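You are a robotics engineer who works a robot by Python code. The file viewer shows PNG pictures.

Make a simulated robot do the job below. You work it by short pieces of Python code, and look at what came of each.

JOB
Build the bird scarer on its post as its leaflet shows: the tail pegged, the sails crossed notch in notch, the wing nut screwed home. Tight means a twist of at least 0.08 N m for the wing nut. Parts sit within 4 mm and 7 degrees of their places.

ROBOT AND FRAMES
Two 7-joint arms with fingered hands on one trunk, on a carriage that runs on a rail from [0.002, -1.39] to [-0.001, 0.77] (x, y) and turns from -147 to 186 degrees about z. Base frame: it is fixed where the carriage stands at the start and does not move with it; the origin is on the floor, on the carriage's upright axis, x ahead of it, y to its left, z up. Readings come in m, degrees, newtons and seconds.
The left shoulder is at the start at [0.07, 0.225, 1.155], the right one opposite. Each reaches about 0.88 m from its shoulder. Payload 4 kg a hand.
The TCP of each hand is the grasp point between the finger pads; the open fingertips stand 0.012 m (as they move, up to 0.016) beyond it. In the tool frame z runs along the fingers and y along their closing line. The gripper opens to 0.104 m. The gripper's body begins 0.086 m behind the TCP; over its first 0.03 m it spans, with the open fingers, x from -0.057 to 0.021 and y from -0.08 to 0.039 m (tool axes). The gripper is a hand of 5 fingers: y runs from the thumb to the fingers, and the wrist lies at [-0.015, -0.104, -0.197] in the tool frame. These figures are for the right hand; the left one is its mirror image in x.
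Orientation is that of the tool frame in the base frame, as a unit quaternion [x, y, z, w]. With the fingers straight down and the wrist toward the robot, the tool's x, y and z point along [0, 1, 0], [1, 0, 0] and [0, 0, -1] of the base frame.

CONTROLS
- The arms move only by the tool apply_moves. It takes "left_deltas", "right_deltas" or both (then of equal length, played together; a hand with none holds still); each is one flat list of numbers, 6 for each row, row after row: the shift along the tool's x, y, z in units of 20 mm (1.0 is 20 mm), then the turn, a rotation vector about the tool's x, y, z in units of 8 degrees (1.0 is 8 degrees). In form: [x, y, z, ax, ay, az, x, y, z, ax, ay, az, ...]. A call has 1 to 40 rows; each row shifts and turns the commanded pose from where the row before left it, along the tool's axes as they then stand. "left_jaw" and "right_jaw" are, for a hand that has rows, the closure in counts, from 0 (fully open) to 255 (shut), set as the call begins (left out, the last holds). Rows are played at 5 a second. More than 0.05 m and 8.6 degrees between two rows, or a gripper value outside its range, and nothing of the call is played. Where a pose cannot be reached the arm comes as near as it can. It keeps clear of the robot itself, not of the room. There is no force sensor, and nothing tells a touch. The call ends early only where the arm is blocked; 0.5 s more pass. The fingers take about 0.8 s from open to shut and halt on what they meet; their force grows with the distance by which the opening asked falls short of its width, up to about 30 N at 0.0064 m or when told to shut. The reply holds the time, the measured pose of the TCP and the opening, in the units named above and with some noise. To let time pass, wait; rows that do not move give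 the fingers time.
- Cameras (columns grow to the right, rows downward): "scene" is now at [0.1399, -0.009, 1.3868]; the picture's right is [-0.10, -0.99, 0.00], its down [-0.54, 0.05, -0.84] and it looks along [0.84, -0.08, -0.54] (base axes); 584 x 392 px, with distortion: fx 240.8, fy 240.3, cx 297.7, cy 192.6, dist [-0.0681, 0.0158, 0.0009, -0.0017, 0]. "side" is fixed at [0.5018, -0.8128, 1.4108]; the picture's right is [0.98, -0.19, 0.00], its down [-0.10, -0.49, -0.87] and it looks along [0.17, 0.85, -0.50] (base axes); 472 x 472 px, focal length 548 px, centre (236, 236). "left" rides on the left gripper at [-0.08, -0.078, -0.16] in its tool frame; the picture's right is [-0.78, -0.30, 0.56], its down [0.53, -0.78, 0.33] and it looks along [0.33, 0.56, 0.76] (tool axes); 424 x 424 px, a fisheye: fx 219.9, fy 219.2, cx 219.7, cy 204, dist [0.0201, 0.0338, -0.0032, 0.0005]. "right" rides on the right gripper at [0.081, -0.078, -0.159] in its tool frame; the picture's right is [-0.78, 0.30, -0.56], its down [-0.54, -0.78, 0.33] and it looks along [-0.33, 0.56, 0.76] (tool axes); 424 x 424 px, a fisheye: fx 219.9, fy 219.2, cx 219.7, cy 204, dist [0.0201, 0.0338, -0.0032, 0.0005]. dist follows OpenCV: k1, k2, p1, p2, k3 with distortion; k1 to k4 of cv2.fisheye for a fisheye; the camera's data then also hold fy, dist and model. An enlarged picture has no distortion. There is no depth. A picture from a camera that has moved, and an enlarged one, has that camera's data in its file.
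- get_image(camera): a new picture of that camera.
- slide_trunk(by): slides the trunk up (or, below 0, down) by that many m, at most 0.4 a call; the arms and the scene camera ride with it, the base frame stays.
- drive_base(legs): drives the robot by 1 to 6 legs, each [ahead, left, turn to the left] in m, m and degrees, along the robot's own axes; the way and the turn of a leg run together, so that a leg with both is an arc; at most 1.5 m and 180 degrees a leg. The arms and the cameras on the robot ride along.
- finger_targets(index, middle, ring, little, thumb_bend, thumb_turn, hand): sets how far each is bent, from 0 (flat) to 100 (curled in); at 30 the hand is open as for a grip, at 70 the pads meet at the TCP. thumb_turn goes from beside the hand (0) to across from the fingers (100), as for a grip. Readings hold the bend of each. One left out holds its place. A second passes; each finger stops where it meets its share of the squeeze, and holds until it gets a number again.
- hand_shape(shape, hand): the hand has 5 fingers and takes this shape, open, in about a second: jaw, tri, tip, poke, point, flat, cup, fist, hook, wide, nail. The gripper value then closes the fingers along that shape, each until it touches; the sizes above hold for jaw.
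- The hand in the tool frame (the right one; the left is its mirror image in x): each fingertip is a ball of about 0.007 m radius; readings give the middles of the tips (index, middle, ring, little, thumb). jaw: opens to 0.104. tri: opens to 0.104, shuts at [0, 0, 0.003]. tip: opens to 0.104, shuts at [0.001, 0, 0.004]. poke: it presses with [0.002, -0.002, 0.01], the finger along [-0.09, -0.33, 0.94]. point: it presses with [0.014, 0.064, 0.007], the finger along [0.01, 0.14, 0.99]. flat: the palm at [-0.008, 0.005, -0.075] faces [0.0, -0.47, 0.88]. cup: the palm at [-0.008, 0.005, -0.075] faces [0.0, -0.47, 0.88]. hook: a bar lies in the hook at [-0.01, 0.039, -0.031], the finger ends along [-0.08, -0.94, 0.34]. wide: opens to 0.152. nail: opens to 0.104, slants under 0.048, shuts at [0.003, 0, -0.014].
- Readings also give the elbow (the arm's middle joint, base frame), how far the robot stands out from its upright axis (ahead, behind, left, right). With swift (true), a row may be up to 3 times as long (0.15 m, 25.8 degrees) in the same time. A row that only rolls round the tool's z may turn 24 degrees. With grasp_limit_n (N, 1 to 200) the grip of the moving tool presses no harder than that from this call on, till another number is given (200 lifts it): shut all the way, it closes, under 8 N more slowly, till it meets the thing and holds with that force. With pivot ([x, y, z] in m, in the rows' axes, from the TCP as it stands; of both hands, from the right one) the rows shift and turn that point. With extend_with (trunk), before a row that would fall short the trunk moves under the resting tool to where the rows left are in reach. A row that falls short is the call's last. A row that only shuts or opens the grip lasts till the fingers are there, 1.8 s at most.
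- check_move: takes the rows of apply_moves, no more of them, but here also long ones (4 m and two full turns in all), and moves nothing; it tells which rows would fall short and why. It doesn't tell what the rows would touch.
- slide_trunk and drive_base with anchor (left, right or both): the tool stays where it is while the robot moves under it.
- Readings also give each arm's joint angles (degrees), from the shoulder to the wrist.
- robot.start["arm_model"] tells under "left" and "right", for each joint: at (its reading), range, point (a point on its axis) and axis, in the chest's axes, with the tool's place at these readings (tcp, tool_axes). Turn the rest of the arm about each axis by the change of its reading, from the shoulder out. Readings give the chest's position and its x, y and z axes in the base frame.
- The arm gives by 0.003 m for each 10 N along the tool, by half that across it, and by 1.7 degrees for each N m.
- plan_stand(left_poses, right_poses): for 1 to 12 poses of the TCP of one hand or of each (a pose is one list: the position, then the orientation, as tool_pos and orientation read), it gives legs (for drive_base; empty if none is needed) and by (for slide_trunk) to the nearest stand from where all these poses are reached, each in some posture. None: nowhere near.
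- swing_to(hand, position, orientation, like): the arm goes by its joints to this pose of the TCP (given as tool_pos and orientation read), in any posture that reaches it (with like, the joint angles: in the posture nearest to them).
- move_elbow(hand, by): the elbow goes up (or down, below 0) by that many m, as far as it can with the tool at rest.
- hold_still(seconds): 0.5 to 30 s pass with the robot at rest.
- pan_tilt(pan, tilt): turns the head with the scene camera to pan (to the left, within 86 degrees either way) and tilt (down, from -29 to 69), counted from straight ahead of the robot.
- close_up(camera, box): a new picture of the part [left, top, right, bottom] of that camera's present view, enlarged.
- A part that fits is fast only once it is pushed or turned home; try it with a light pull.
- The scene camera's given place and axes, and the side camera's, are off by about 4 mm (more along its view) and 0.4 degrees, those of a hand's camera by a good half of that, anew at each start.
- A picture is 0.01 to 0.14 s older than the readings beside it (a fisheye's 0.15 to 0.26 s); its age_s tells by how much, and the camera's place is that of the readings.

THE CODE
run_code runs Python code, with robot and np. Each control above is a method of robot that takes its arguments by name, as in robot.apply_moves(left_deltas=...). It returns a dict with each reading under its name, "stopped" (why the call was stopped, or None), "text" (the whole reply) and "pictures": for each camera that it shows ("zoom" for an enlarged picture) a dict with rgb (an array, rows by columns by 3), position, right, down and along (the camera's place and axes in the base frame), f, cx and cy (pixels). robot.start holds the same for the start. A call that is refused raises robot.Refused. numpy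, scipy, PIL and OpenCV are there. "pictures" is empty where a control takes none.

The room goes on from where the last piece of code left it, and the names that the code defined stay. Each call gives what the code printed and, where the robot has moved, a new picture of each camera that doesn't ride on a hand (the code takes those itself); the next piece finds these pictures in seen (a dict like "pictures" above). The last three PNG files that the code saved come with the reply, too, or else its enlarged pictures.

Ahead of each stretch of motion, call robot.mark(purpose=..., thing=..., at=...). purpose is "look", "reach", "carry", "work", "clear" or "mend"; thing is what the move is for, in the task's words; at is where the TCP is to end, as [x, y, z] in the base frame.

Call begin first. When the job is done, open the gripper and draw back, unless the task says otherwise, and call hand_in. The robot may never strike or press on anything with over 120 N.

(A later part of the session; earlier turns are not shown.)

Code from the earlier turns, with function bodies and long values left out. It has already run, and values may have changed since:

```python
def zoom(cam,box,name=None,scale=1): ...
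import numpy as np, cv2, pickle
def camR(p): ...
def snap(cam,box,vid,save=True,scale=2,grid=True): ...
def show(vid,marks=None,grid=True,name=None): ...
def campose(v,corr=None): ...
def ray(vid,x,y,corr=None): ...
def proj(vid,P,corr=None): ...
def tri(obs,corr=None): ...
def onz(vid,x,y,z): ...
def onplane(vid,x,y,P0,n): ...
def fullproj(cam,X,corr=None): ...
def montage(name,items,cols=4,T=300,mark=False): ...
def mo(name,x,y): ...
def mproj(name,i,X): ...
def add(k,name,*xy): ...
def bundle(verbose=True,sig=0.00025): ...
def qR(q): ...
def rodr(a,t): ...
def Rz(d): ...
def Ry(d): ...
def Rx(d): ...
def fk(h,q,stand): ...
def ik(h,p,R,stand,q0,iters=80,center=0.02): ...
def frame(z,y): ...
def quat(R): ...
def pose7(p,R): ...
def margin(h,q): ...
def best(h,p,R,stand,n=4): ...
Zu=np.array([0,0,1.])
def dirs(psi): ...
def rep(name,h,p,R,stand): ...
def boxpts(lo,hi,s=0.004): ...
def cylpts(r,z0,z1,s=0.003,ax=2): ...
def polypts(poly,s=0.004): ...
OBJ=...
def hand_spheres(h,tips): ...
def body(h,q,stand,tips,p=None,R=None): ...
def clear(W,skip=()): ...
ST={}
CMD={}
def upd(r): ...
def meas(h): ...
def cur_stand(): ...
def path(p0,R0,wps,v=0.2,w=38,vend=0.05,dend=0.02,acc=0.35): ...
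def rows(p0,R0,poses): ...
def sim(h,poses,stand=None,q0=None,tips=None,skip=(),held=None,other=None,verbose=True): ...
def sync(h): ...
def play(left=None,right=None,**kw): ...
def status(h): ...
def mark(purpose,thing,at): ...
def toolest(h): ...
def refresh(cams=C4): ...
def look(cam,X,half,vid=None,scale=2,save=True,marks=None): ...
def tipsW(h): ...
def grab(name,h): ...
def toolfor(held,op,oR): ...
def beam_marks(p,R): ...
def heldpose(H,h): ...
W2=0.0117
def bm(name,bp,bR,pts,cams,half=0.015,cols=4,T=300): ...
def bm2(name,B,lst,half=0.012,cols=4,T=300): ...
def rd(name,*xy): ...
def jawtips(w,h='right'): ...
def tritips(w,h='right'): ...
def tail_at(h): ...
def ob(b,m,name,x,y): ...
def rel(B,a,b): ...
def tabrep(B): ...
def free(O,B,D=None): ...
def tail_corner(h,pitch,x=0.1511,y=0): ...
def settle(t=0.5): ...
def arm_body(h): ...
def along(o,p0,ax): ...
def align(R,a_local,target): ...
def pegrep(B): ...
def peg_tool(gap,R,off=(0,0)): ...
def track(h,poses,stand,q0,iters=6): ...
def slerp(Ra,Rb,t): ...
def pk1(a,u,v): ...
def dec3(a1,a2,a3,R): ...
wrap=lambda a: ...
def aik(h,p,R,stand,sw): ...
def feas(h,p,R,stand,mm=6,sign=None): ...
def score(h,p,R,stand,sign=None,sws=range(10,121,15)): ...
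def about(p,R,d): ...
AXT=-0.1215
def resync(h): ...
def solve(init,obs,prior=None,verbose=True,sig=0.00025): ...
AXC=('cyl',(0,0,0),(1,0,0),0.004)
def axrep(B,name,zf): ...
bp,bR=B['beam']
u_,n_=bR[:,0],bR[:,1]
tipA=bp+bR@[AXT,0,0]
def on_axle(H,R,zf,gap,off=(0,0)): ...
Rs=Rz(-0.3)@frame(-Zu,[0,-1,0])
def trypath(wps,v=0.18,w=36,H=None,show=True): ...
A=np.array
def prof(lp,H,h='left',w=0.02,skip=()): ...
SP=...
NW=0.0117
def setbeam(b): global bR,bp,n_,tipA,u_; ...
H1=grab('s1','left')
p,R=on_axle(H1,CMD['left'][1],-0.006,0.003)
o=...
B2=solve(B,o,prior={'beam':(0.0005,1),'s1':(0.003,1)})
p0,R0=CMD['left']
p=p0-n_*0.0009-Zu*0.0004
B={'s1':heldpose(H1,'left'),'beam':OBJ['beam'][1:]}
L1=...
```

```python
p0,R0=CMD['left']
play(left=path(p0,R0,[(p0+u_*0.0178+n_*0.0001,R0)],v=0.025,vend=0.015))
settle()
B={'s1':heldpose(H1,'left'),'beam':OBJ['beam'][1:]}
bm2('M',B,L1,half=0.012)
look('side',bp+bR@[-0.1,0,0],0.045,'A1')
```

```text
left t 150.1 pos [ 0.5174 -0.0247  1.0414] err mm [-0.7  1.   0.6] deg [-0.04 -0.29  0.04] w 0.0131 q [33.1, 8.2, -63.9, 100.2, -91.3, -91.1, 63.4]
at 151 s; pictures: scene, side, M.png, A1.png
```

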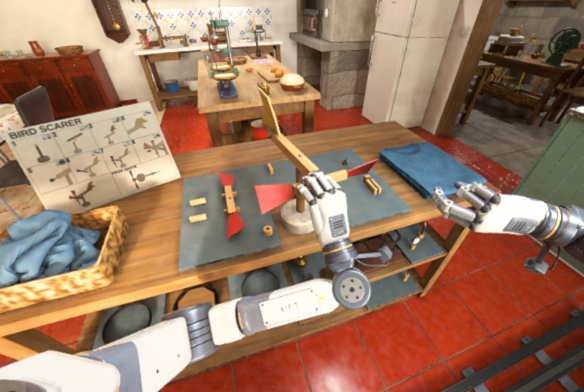

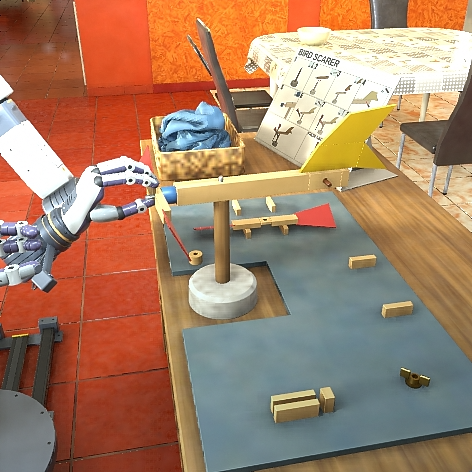

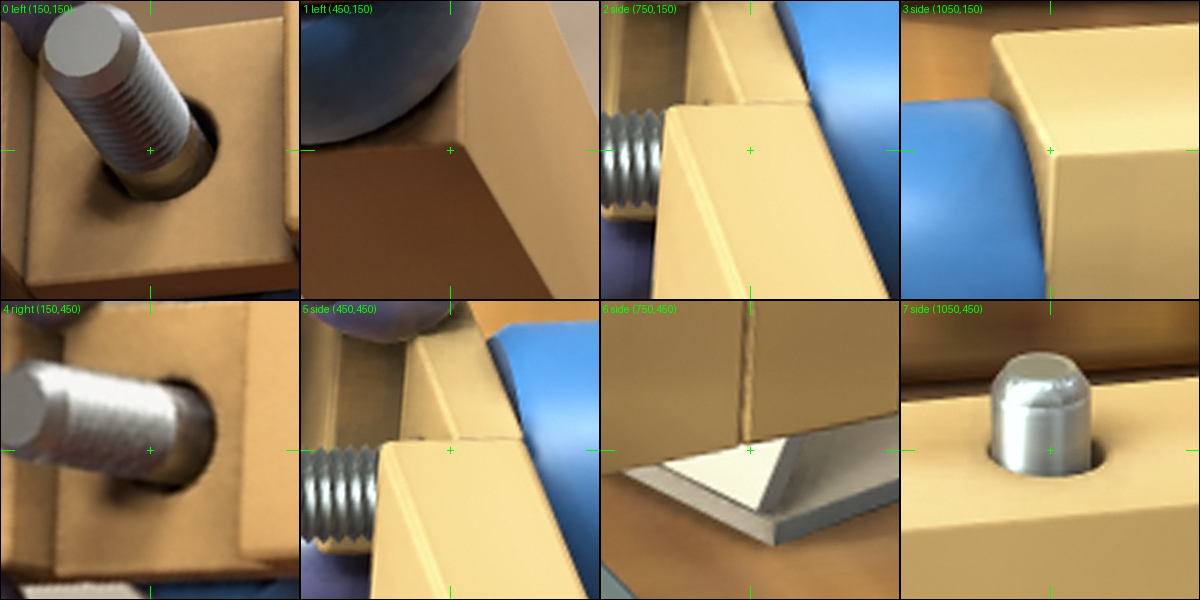

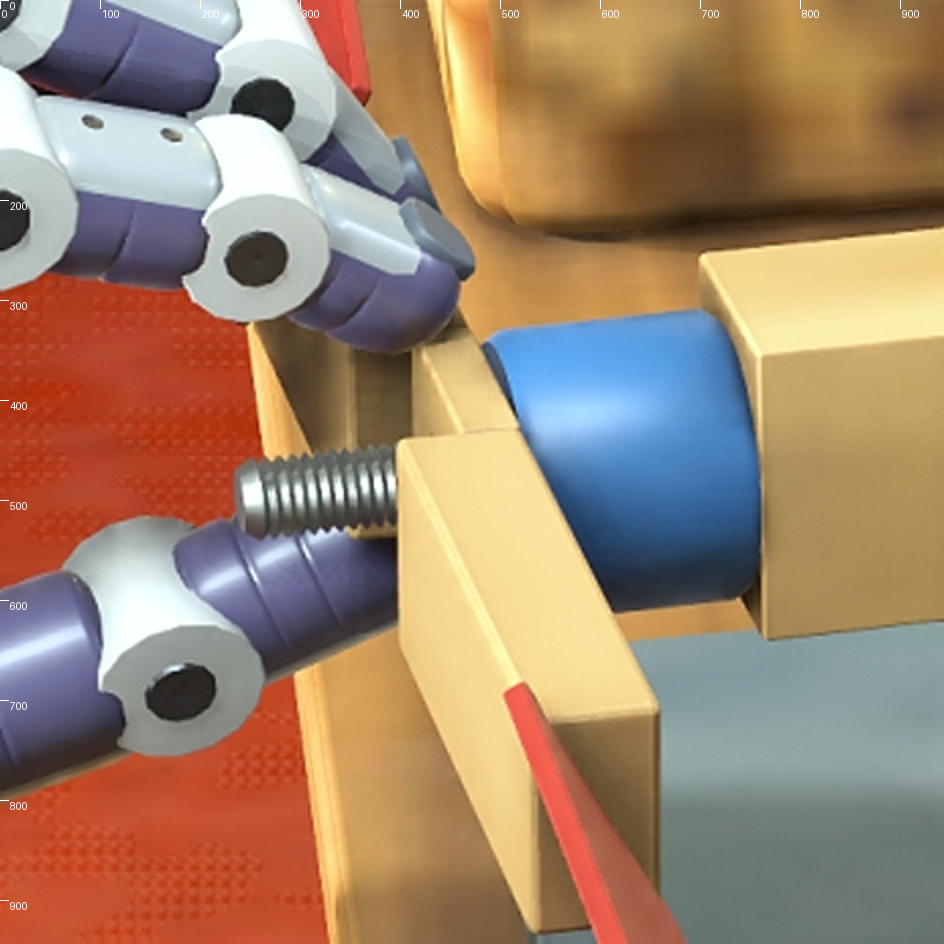

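```python
o=rd('M',(163,148),(464,145),(1054,155),(169,436),(745,443),(1047,452))
o+=[ob('beam',(AXT,0,0),'M',84,41),ob('beam',(AXT,0,0),'M',317-300,411)]
o+=[ob('s1',(-NW,-0.01,0.006),'M',667,107),ob('s1',(-NW,-0.01,-0.006),'M',808,102)]
o+=[('s1',m,('A1',x,y)) for m,x,y in [((-0.069,-0.01,-0.006),658,709),((-0.069,0.01,0.006),534,931),((-NW,-0.01,0.006),398,441)]]
o+=[('beam',(AXT,0,0),('A1',240,499)),('beam',(-0.075,-W2,-0.015),('A1',766,638)),('beam',(-0.075,W2,0.015),('A1',701,256))]
B2=solve(B,o,prior={'beam':(0.0005,1),'s1':(0.003,1)})
axrep(B2,'s1',-0.006)
setbeam(B2['beam']); OBJ['s1']=('sail',)+B2['s1']
p0,R0=CMD['left']
pg2=OBJ['s2'][1]+OBJ['s2'][2]@[0.027,0,0]; pg2[2]=0.859
print(pg2)
wps=[(p0-u_*0.035,R0),(A([0.465,0.06,1.035]),R0),(A([0.472,0.17,1.02]),R0),(A([0.57,0.225,1.02]),slerp(Rs,R0,0.97)),(A([0.685,0.225,1.03]),Rz(15)@slerp(Rs,R0,0.6)),(A([0.76,0.185,0.96]),Rz(6)@slerp(Rs,R0,0.15)),(pg2+[0,0,0.03],Rs),(pg2,Rs)]
lp=path(p0,R0,wps,v=0.2,w=40)
sim('left',lp,tips=jawtips(0.04,'left'),other=arm_body('right'))
print(robot.check_move(left_deltas=rows(p0,R0,lp[:40]))['text'].split('\n')[0])
prof(lp,('peg',np.array([0,0,-1.]),np.eye(3)),w=0.04)
```

```text
res mm [0.34 0.2  0.45 0.2  0.11 0.22 0.19 0.18 0.31 0.61 0.16 0.35 0.27 0.51 0.38 0.32]
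 cams {'left': [-0.2, 0.3, -0.0], 'right': [-0.2, 0.4, -0.3], 'side': [0.0, 0.0, -0.0]}
  s1 [ 0.5264 -0.0439  1.0397] ypr [ 97.    -1.27 -88.63] d [-0.3 -0.8 -0.5] [-1.   0.3  0.3] sd [0.48 0.29 0.26] [0.64 0.24 0.25]
  beam [ 0.6284 -0.0299  1.0353] ypr [7.57 2.3  0.05] d [-0.2 -0.3  0.2] [-0.1 -0.   0.3] sd [0.18 0.34 0.21] [0.55 0.07 0.12]
face centre - tip (u,n,z) [24.53 -0.44  0.33] tilt n,z [ 0.5 -0.9]
[0.7811 0.1703 0.859 ]
left 29 rows; ik err 0.0000 margin (np.float64(10.769212790605309), 7, array([  7.,  40., -56., 133., -96., -92.,  70.])) end q [ 68.  38. -54.  39.  96. -75. -70.] elbow [0.5   0.395 1.065]
  clear: {'beam': (18, 0, 23), 'spacer': (17, 0, 23), 's1': (11, 0, 23), 's2': (10, 28, 30), 'room': (17, 28, 30)}
every row is in reach
0 [ 0.507 -0.028  1.041] [ 32.   7. -64. 100. -93. -91.  63.] el [0.35 0.28 0.87] {'beam': 18, 'spacer': 17, 's1': 11} {}
1 [ 0.482 -0.03   1.042] [ 30.   5. -65. 102. -96. -92.  60.] el [0.33 0.28 0.87] {'beam': 26, 'spacer': 40, 's1': 29} {}
2 [0.47  0.005 1.04 ] [ 26.   9. -65. 109. -98. -92.  58.] el [0.33 0.31 0.86] {'beam': 49, 'spacer': 57, 's1': 35} {}
3 [0.465 0.044 1.036] [ 22.  14. -65. 116. -99. -91.  58.] el [0.32 0.35 0.85] {'s1': 34} {}
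4 [0.465 0.084 1.032] [  18.   20.  -64.  122. -100.  -91.   59.] el [0.32 0.39 0.85] {'s1': 25} {}
5 [0.467 0.123 1.026] [  14.   26.  -62.  127. -100.  -91.   62.] el [0.31 0.43 0.86] {'s1': 30} {}
6 [0.471 0.163 1.02 ] [   9.   33.  -60.  131. -100.  -92.   65.] el [0.31 0.48 0.87] {'s1': 51} {}
7 [0.492 0.194 1.02 ] [  7.  40. -56. 133. -96. -92.  70.] el [0.32 0.51 0.89] {} {}
8 [0.527 0.214 1.02 ] [  6.  46. -50. 133. -90. -90.  75.] el [0.33 0.54 0.91] {} {}
9 [0.565 0.225 1.02 ] [  7.  51. -46. 131. -83. -87.  80.] el [0.34 0.56 0.93] {} {}
10 [0.604 0.225 1.022] [  9.  55. -42. 130. -72. -81.  80.] el [0.35 0.57 0.96] {} {}
11 [0.63  0.225 1.024] [ 11.  59. -38. 131. -58. -76.  77.] el [0.36 0.58 0.98] {} {}
12 [0.651 0.225 1.027] [ 14.  63. -35. 132. -44. -71.  72.] el [0.37 0.59 1.  ] {'s1': 56} {}
13 [0.669 0.225 1.029] [ 18.  67. -33. 131. -29. -66.  67.] el [0.38 0.59 1.03] {'s1': 56} {}
14 [0.686 0.225 1.03 ] [ 23.  71. -32. 129. -14. -61.  61.] el [0.39 0.6  1.05] {} {}
15 [0.701 0.223 1.028] [ 28.  73. -33. 125.  -0. -54.  54.] el [0.39 0.6  1.07] {} {}
16 [0.713 0.219 1.022] [ 34.  74. -35. 121.  15. -47.  44.] el [0.4  0.6  1.08] {} {}
17 [0.723 0.214 1.014] [ 40.  74. -39. 115.  31. -42.  30.] el [0.41 0.6  1.09] {} {}
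18 [0.732 0.207 1.005] [ 47.  73. -43. 109.  48. -40.  14.] el [0.42 0.59 1.09] {} {}
19 [0.74  0.201 0.994] [ 53.  71. -47. 102.  65. -41.  -3.] el [0.43 0.57 1.09] {} {}
20 [0.748 0.194 0.981] [ 57.  67. -49.  94.  78. -46. -19.] el [0.44 0.55 1.09] {} {}
21 [0.756 0.188 0.967] [ 60.  62. -50.  84.  88. -53. -32.] el [0.46 0.53 1.08] {} {}
22 [0.765 0.182 0.951] [ 63.  56. -51.  74.  93. -61. -42.] el [0.47 0.5  1.08] {} {}
23 [0.772 0.177 0.934] [ 67.  50. -52.  62.  95. -69. -52.] el [0.49 0.46 1.08] {} {}
24 [0.778 0.172 0.913] [ 70.  44. -53.  49.  96. -76. -61.] el [0.5  0.42 1.08] {'s2': 46} {}
25 [0.781 0.17  0.891] [ 71.  40. -54.  41.  96. -78. -67.] el [0.5  0.4  1.08] {'s2': 25, 'room': 49} {}
26 [0.781 0.17  0.878] [ 70.  39. -54.  40.  96. -77. -68.] el [0.5  0.4  1.07] {'s2': 15, 'room': 36} {}
27 [0.781 0.17  0.868] [ 69.  39. -54.  39.  96. -76. -69.] el [0.5  0.4  1.07] {'s2': 10, 'room': 26} {}
28 [0.781 0.17  0.859] [ 68.  38. -54.  39.  96. -75. -70.] el [0.5  0.39 1.07] {'s2': 10, 'room': 17} {}
at 151 s; pictures: scene, side
```

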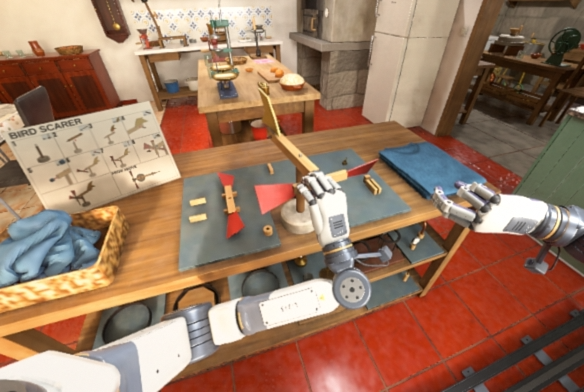

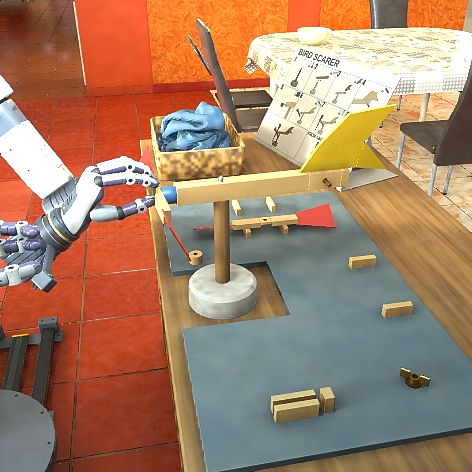

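```python
mark('clear','sail 1',p0-u_*0.035)
play(left=[CMD['left']],left_jaw=157)
play(left=path(p0,R0,[(p0-u_*0.025,R0),(p0-u_*0.04+n_*0.004,R0)],v=0.1,vend=0.1))
settle()
B={'s1':OBJ['s1'][1:],'beam':OBJ['beam'][1:]}
mk=[B['s1'][0]+B['s1'][1]@np.array(m) for m in SP]+[tipA]
look('side',B['s1'][0],0.08,'A1',marks=mk)
look('scene',B['s1'][0],0.16,'A2',marks=mk)
look('left',B['s1'][0],0.08,'A3',marks=mk)
```

```text
left t 151.9 pos [ 0.5174 -0.0247  1.0414] err mm [-0.7  1.   0.6] deg [-0.11 -0.23 -0.13] w 0.0397 q [33.1, 8.2, -63.9, 100.2, -91.3, -91.1, 63.4]
left t 153.4 pos [ 0.4776 -0.0247  1.0425] err mm [-0.3  2.3  0.1] deg [-0.11 -0.23 -0.13] w 0.04 q [31.4, 6.0, -67.2, 102.8, -94.6, -93.8, 59.3]
at 155 s; pictures: scene, side, A1.png, A2.png, A3.png
```

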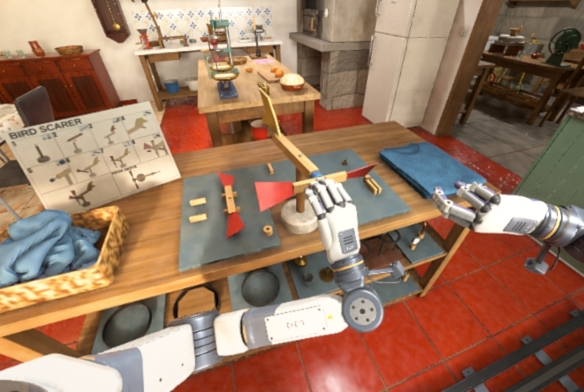

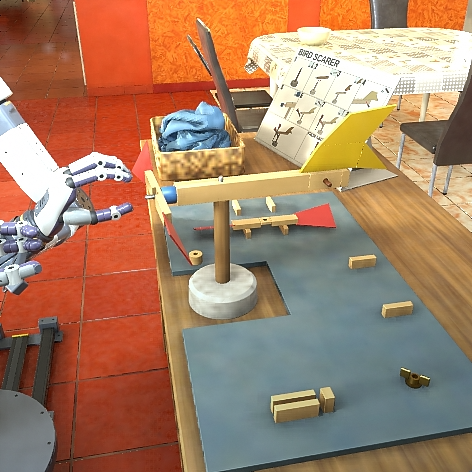

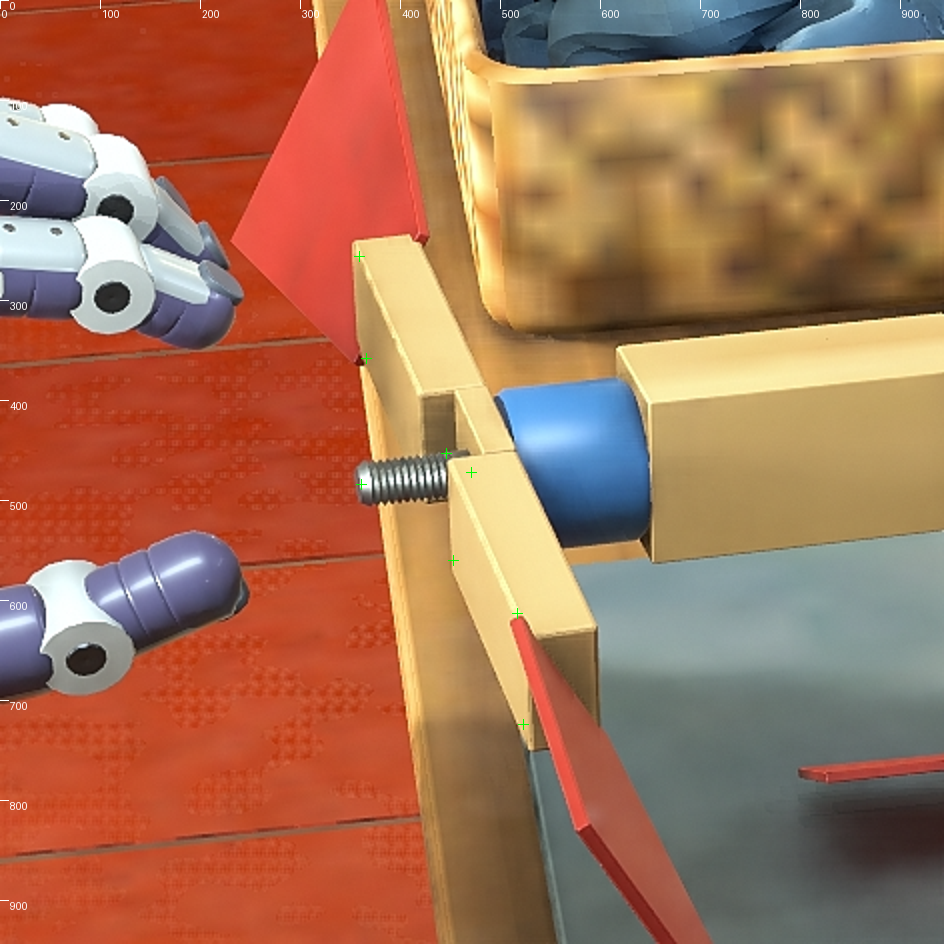

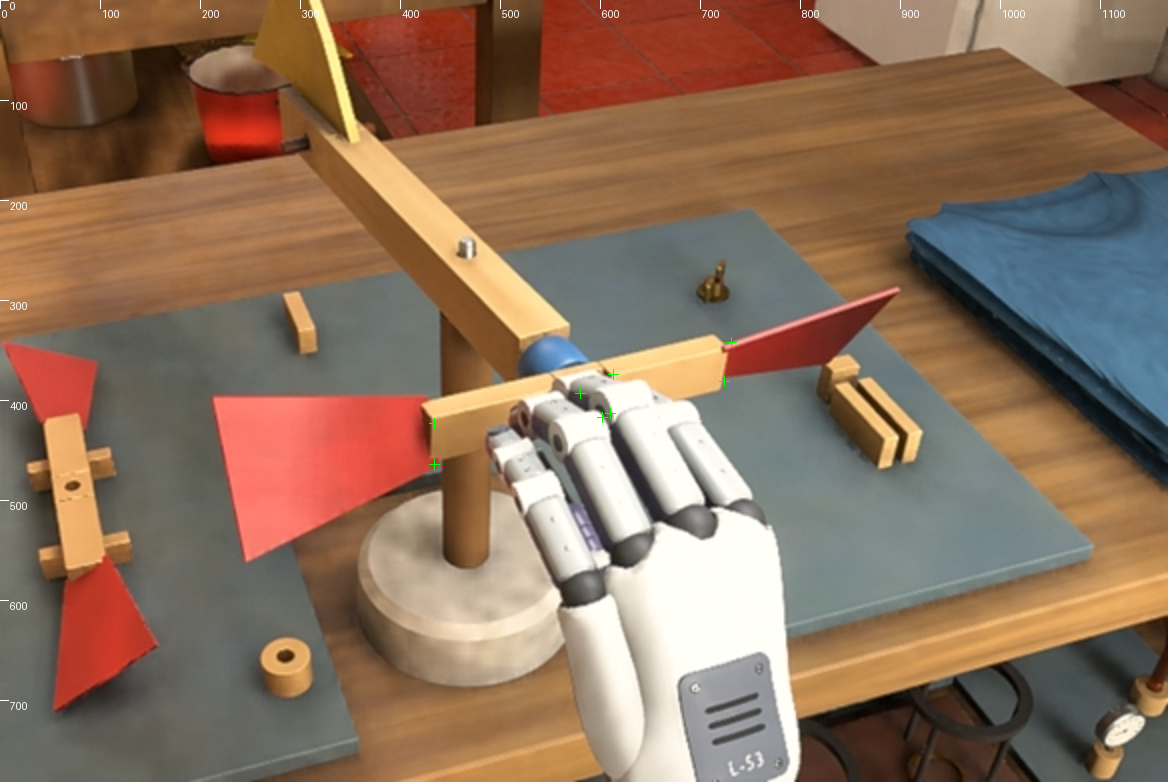

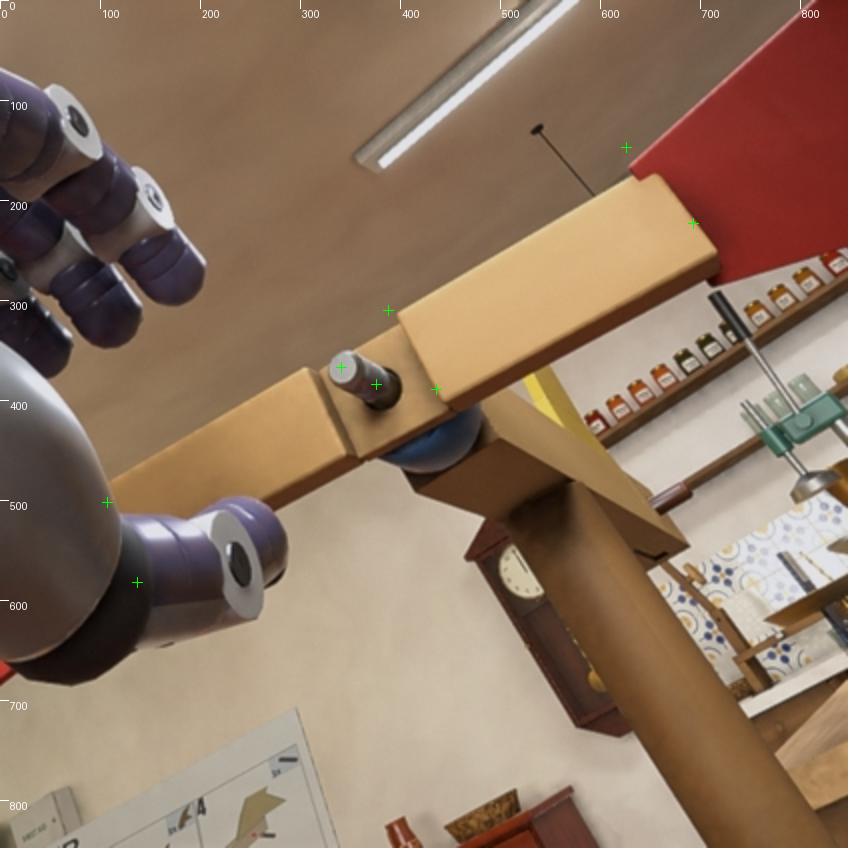

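```python
p0,R0=CMD['left']
pg2=OBJ['s2'][1]+OBJ['s2'][2]@[0.029,0,0]; pg2[2]=0.859
wps=[(A([0.463,0.06,1.035]),R0),(A([0.470,0.17,1.02]),R0),(A([0.57,0.228,1.02]),slerp(Rs,R0,0.97)),(A([0.685,0.228,1.03]),Rz(15)@slerp(Rs,R0,0.6)),(A([0.762,0.185,0.96]),Rz(6)@slerp(Rs,R0,0.15)),(pg2+[0,0,0.03],Rs),(pg2,Rs)]
lp=path(p0,R0,wps,v=0.2,w=40)
sim('left',lp,tips=jawtips(0.04,'left'),other=arm_body('right'))
t=robot.check_move(left_deltas=rows(p0,R0,lp[:40]))['text'].split('\n')[0]; print(t)
assert 'every row' in t
mark('reach','sail 2',pg2)
play(left=lp)
settle()
p2,R2=OBJ['s2'][1:]
mk=[p2+R2@np.array(m) for m in [(0,0,0.006),(0.069,0.01,0.006),(0.069,-0.01,0.006),(-0.069,0.01,0.006),(-0.069,-0.01,0.006)]]+list(tipsW('left'))
print(tipsW('left'))
look('side',p2+[0.02,0,0],0.07,'A1',marks=mk)
look('scene',p2+[0.02,0,0],0.07,'A2',marks=mk)
look('left',p2+[0.0,0,0],0.07,'A3',marks=mk)
```

```text
left 28 rows; ik err 0.0000 margin (np.float64(10.575638510626334), 6, array([  7.,  41., -56., 133., -96., -93.,  70.])) end q [ 69.  38. -54.  37.  97. -75. -70.] elbow [0.5   0.392 1.067]
  clear: {'beam': (34, 0, 23), 'spacer': (47, 0, 23), 's1': (27, 3, 52), 's2': (10, 27, 23), 'room': (17, 27, 30)}
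every row is in reach
left t 161.3 pos [0.7818 0.1717 0.8602] err mm [-1.3  1.5  1.2] deg [-0.11  0.23  0.19] w 0.0397 q [68.7, 38.2, -54.5, 38.1, 97.2, -75.3, -69.8]
[[0.7777 0.1435 0.8552]
 [0.7939 0.1429 0.8556]
 [0.8099 0.1436 0.859 ]
 [0.8257 0.1413 0.8715]
 [0.7837 0.1978 0.8558]]
at 162 s; pictures: scene, side, A1.png, A2.png, A3.png
```

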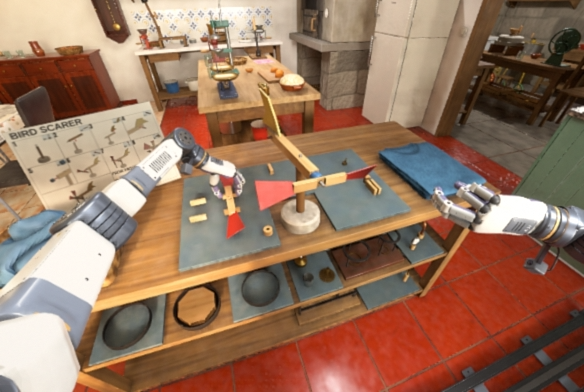

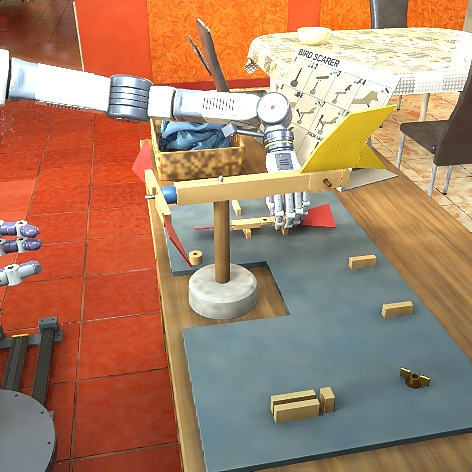

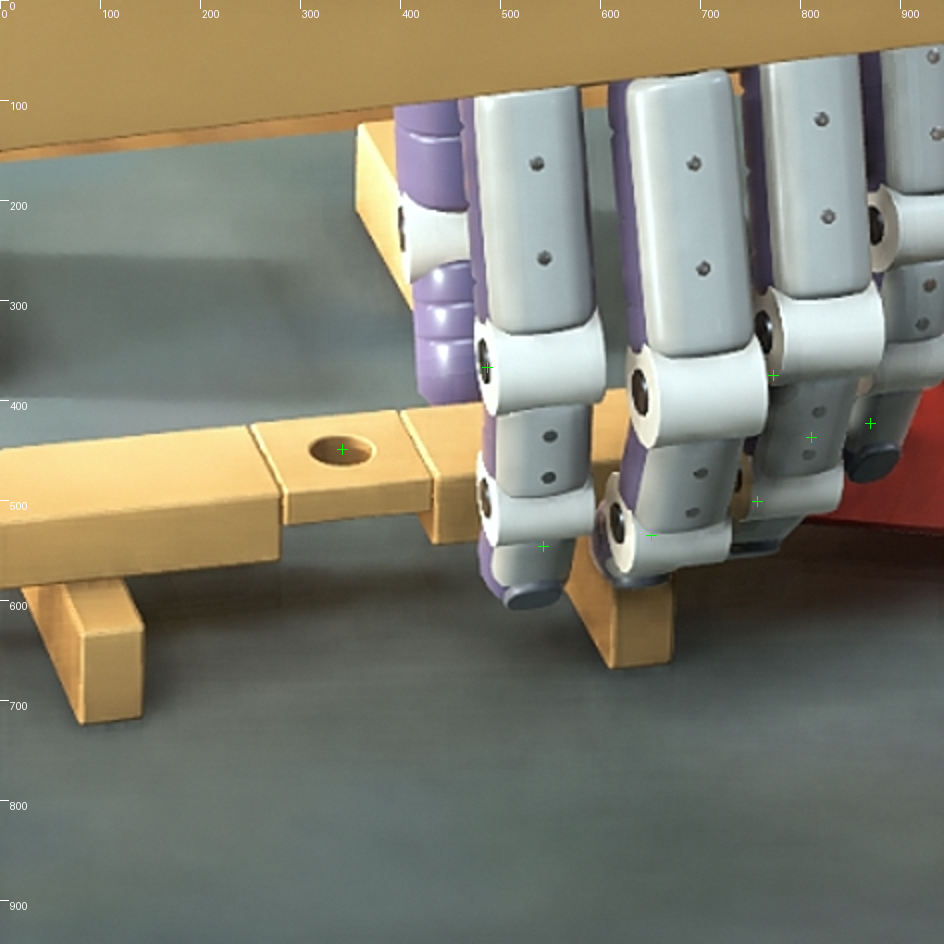

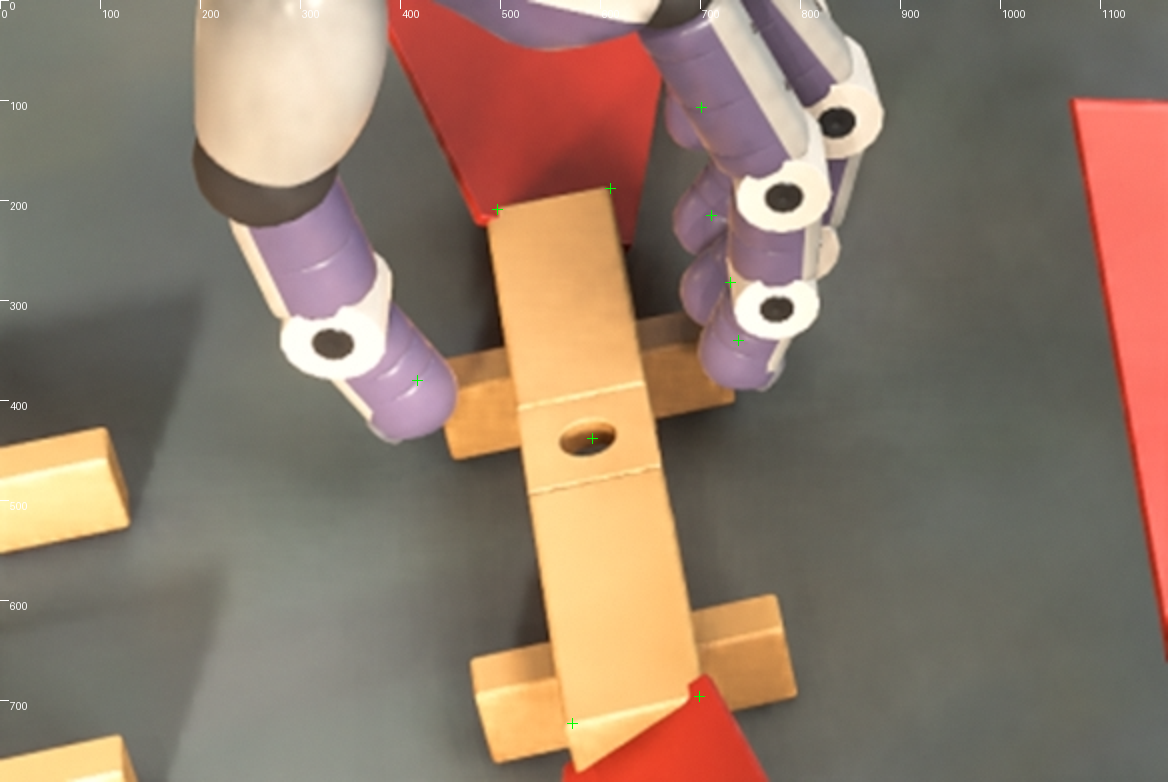

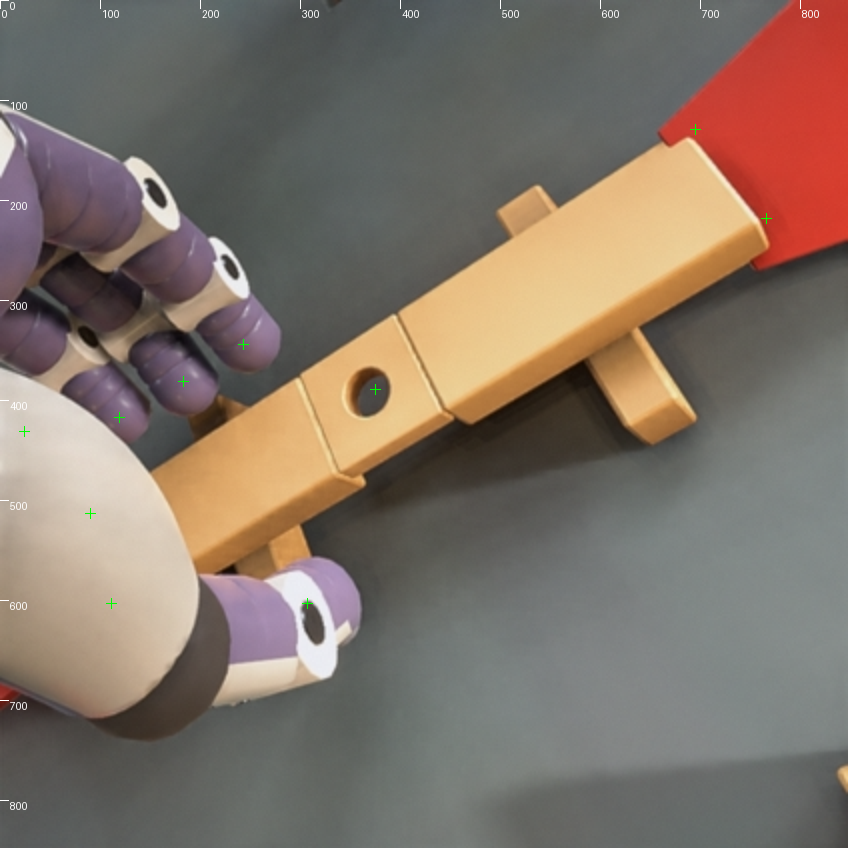

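```python
p0,R0=CMD['left']; H2=grab('s2','left')
play(left=[CMD['left']],left_jaw=255,grasp_limit_n=14)
print(ST['left_fingertips'])
mark('carry','sail 2',tipA+[-0.0,0,0.028])
play(left=path(p0,R0,[(p0+[0,0,0.02],R0),(p0+[-0.002,-0.002,0.05],R0)],v=0.12,vend=0.12))
settle()
print(ST['left_fingertips'])
sp,sR=heldpose(H2,'left'); B={'s2':(sp,sR),'s1':OBJ['s1'][1:],'beam':OBJ['beam'][1:]}
bm2('M',B,[('left','s2',(0,0,0.006)),('left','s2',(-0.069,0.01,0.006)),('left','s2',(-0.069,-0.01,0.006)),('side','s2',(0,0,0.006)),
('side','s2',(-0.069,-0.01,-0.006)),('scene','s2',(0,0,0.006)),('scene','s2',(-0.069,0.01,0.006)),('scene','s2',(0.069,-0.01,0.006)),
('side','s1',(-0.069,-0.01,-0.006)),('side','s1',(0.069,-0.01,0.006)),('scene','s1',(0.069,-0.01,0.006)),('scene','s1',(-0.069,-0.01,-0.006)),
('scene','s1',(0,0,0)),('side','beam',(AXT,0,0)),('side','beam',(0.21,-W2,-0.015)),('side','s1',(-NW,-0.01,0))],half=0.014)
```

```text
left t 163.5 pos [0.7818 0.1718 0.8601] err mm [-1.3  1.6  1.1] deg [0.   0.23 0.07] w 0.017 q [68.7, 38.3, -54.5, 38.1, 97.2, -75.3, -69.8]
[[-0.0058, 0.016, 0.0042], [0.0107, 0.0155, 0.0023], [0.0276, 0.0142, 0.0005], [0.043, 0.0116, -0.0132], [-0.0005, -0.0166, 0.0029]]
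left t 164.7 pos [0.7816 0.1674 0.9097] err mm [ 0.5 -0.8  0.7] deg [0.   0.11 0.07] w 0.0165 q [73.6, 40.5, -57.3, 42.2, 98.6, -78.2, -64.9]
[[-0.0058, 0.016, 0.0042], [0.0108, 0.0145, 0.0031], [0.027, 0.0129, -0.0007], [0.043, 0.0116, -0.0132], [-0.0005, -0.0166, 0.0029]]
at 165 s; pictures: scene, side, M.png
```

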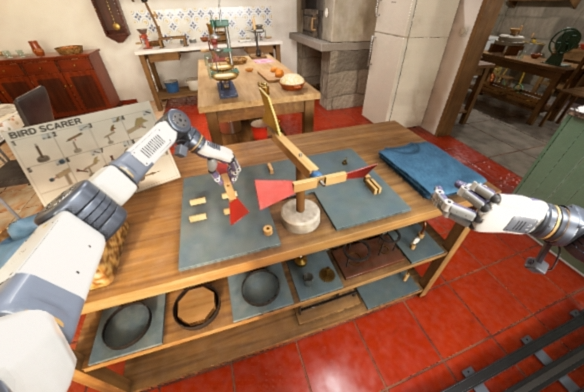

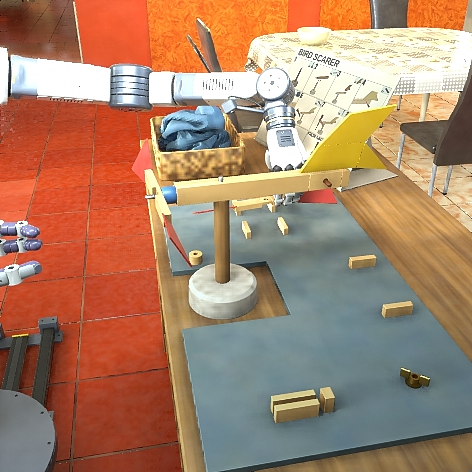

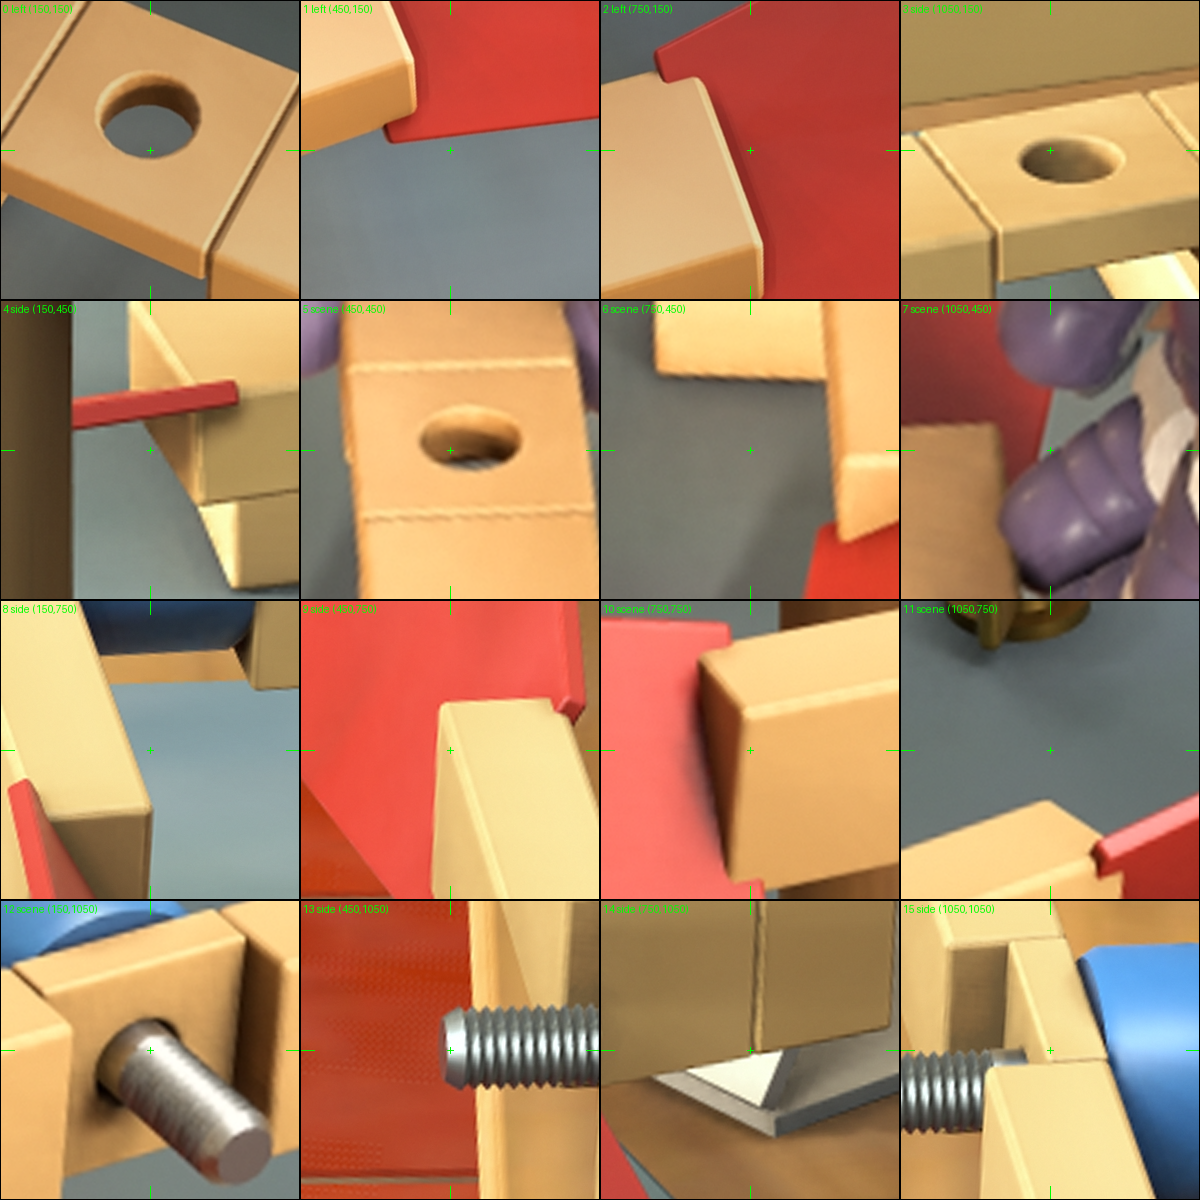

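```python
o=rd('M',(148,114),(413,60),(699,78),(1071,160),(201,505),(470,437),(844,457),(998,424),(151,808),(441,705),(744,712),(1048,800),(138,1062),(443,1048),(758,1050))
o+=[ob('s1',(-NW,-0.01,0.006),'M',987,1069),ob('s1',(-NW,-0.01,-0.006),'M',1108,1060),ob('s1',(NW,-0.01,0.006),'M',946,946),ob('s1',(NW,-0.01,-0.006),'M',1063,937),ob('s1',(0.069,0.01,0.006),'M',730,880),ob('beam',(AXT,0,0),'M',244,1156)]
o+=[ob('s2',(-0.069,0.01,-0.006),'M',416,110),ob('s2',(-0.069,0.01,-0.006),'M',843,542)]
B2=solve(B,o,prior={'beam':(0.0005,1)})
setbeam(B2['beam']); OBJ['s1']=('sail',)+B2['s1']; OBJ['s2']=('sail',)+B2['s2']; H2=grab('s2','left'); print(H2)
axrep(B2,'s1',-0.006)
X1=B2['s1'][1][:,0]; X1=X1-u_*(X1@u_); X1/=np.linalg.norm(X1)
X2=np.cross(u_,X1); print('X2',X2)
Rs2=np.c_[X2,np.cross(-u_,X2),-u_]
pin_,Rin=on_axle(H2,Rs2@H2[2].T,0.0,0.014); print(pin_,Rin)
p0,R0=CMD['left']
def trypath(wps,v=0.18,w=36,H=None):
    lp=path(p0,R0,wps,v=v,w=w)
    sim('left',lp,tips=jawtips(0.02,'left'),held=H,other=arm_body('right'))
    print('  ',robot.check_move(left_deltas=rows(p0,R0,lp[:40]))['text'].split('\n')[0][:400]); return lp
c1=trypath([(A([0.74,0.165,1.02]),slerp(R0,Rin,0.05)),(A([0.66,0.125,1.13]),slerp(R0,Rin,0.12)),(A([0.55,0.04,1.16]),slerp(R0,Rin,0.3)),(A([0.47,-0.03,1.12]),slerp(R0,Rin,0.65)),(pin_-u_*0.025+[0,0,0.004],slerp(R0,Rin,0.97)),(pin_,Rin)],H=H2)
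prof(c1,H2)
```

```text
res mm [0.36 0.11 0.67 0.11 0.12 0.13 0.55 0.16 0.4  0.29 0.57 0.63 0.43 0.11 0.04 0.43 0.17 0.23 0.52 0.24 0.04 0.8  0.59]
 cams {'left': [-0.1, 0.5, -0.8], 'scene': [0.1, -0.4, -0.3], 'side': [0.0, 0.0, 0.0]}
  s2 [0.7538 0.1662 0.9035] ypr [ 5.48 -0.91  1.24] d [ 1.6 -2.2 -0. ] [ 1.3 -0.8  5.8] sd [0.23 0.43 0.31] [0.91 0.15 0.12]
  s1 [ 0.5262 -0.0429  1.039 ] ypr [ 97.2   -5.82 -90.16] d [1.  0.7 0.1] [-1.5 -0.3 -4.6] sd [0.35 0.22 0.21] [0.88 0.12 0.13]
  beam [ 0.628  -0.03    1.0355] ypr [ 7.02  2.09 -0.07] d [-0.4 -0.   0.1] [-0.1 -0.2 -0.6] sd [0.22 0.3  0.23] [0.98 0.08 0.13]
('s2', array([-0.0274,  0.0022,  0.0055]), array([[ 0.9948, -0.101 , -0.0135],
       [-0.1007, -0.9946,  0.0232],
       [-0.0158, -0.0217, -0.9996]]))
face centre - tip (u,n,z) [24.84 -0.33 -0.01] tilt n,z [-0.2 -2.2]
X2 [ 0.0483 -0.0961  0.9942]
[ 0.49   -0.0503  1.0679] [[ 0.0734  0.0893  0.9933]
 [-0.1938 -0.9757  0.1021]
 [ 0.9783 -0.1999 -0.0543]]
left 24 rows; ik err 0.0000 margin (np.float64(12.055887246237916), 20, array([ 105.,   12., -107.,  124.,   23., -103.,   19.])) end q [ 105.   14. -111.  123.   18. -101.   18.] elbow [0.487 0.247 1.235]
  clear: {'beam': (20, 23, 23), 'spacer': (35, 23, 23), 's1': (23, 23, 23), 'held-beam': (9, 23, 96), 'held-spacer': (33, 23, 80), 'held-s1': (1, 6, 383)}
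   every row is in reach
0 [0.779 0.168 0.919] [ 74.  41. -57.  45.  98. -78. -63.] el [0.5  0.41 1.09] {} {}
1 [0.772 0.168 0.943] [ 75.  44. -57.  50.  98. -79. -60.] el [0.5  0.42 1.1 ] {} {}
2 [0.76  0.167 0.976] [ 76.  46. -57.  57.  97. -80. -55.] el [0.5  0.44 1.11] {} {}
3 [0.746 0.166 1.009] [ 78.  49. -57.  63.  97. -81. -50.] el [0.5  0.45 1.12] {} {}
4 [0.73  0.163 1.04 ] [ 80.  50. -57.  69.  97. -82. -46.] el [0.5  0.46 1.13] {} {'s1': 55}
5 [0.713 0.155 1.071] [ 83.  51. -57.  73.  96. -84. -41.] el [0.5  0.46 1.14] {} {'s1': 27}
6 [0.694 0.145 1.099] [ 86.  51. -57.  77.  96. -85. -37.] el [0.5  0.46 1.15] {} {'s1': 2}
7 [0.671 0.132 1.123] [ 88.  51. -57.  82.  95. -86. -32.] el [0.5  0.46 1.16] {} {'s1': 13}
8 [0.644 0.114 1.137] [ 90.  50. -58.  88.  93. -86. -26.] el [0.5  0.46 1.17] {} {'s1': 19}
9 [0.616 0.094 1.147] [ 92.  49. -59.  94.  90. -85. -20.] el [0.5  0.45 1.17] {} {'s1': 24}
10 [0.589 0.072 1.155] [ 94.  47. -61. 100.  87. -85. -14.] el [0.5  0.44 1.18] {} {'s1': 41}
11 [0.562 0.05  1.159] [ 97.  44. -63. 105.  83. -85.  -8.] el [0.51 0.42 1.19] {} {'s1': 55}
12 [0.534 0.027 1.158] [ 99.  40. -66. 110.  77. -86.  -3.] el [0.51 0.4  1.21] {} {}
13 [0.509 0.008 1.15 ] [101.  36. -70. 115.  69. -87.   3.] el [0.51 0.38 1.22] {} {}
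14 [ 0.489 -0.009  1.14 ] [102.  32. -75. 119.  62. -89.   8.] el [0.51 0.35 1.22] {} {}
15 [ 0.475 -0.022  1.128] [104.  28. -80. 122.  55. -92.  12.] el [0.5  0.33 1.23] {} {}
16 [ 0.469 -0.032  1.117] [105.  24. -86. 123.  48. -94.  14.] el [0.5  0.31 1.24] {} {'beam': 59}
17 [ 0.468 -0.04   1.106] [105.  21. -91. 124.  41. -96.  16.] el [0.5  0.29 1.24] {'beam': 59} {'beam': 50, 's1': 58}
18 [ 0.466 -0.047  1.094] [105.  17. -97. 125.  33. -98.  17.] el [0.49 0.27 1.24] {'beam': 52, 's1': 57} {'beam': 43, 's1': 53}
19 [ 0.465 -0.051  1.083] [ 105.   14. -103.  125.   27. -101.   18.] el [0.49 0.25 1.24] {'beam': 46, 's1': 52} {'beam': 38, 's1': 49}
20 [ 0.465 -0.053  1.075] [ 105.   12. -107.  124.   23. -103.   19.] el [0.48 0.24 1.24] {'beam': 42, 's1': 49} {'beam': 35, 'spacer': 59, 's1': 47}
21 [ 0.472 -0.053  1.07 ] [ 105.   12. -109.  124.   21. -103.   19.] el [0.48 0.24 1.24] {'beam': 35, 'spacer': 53, 's1': 41} {'beam': 27, 'spacer': 51, 's1': 39}
22 [ 0.482 -0.051  1.069] [ 105.   13. -110.  124.   19. -102.   18.] el [0.48 0.24 1.24] {'beam': 26, 'spacer': 44, 's1': 31} {'beam': 17, 'spacer': 41, 's1': 29}
23 [ 0.49  -0.05   1.068] [ 105.   14. -111.  123.   18. -101.   18.] el [0.49 0.25 1.24] {'beam': 20, 'spacer': 35, 's1': 23} {'beam': 9, 'spacer': 33, 's1': 20}
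at 165 s; pictures: scene, side
```

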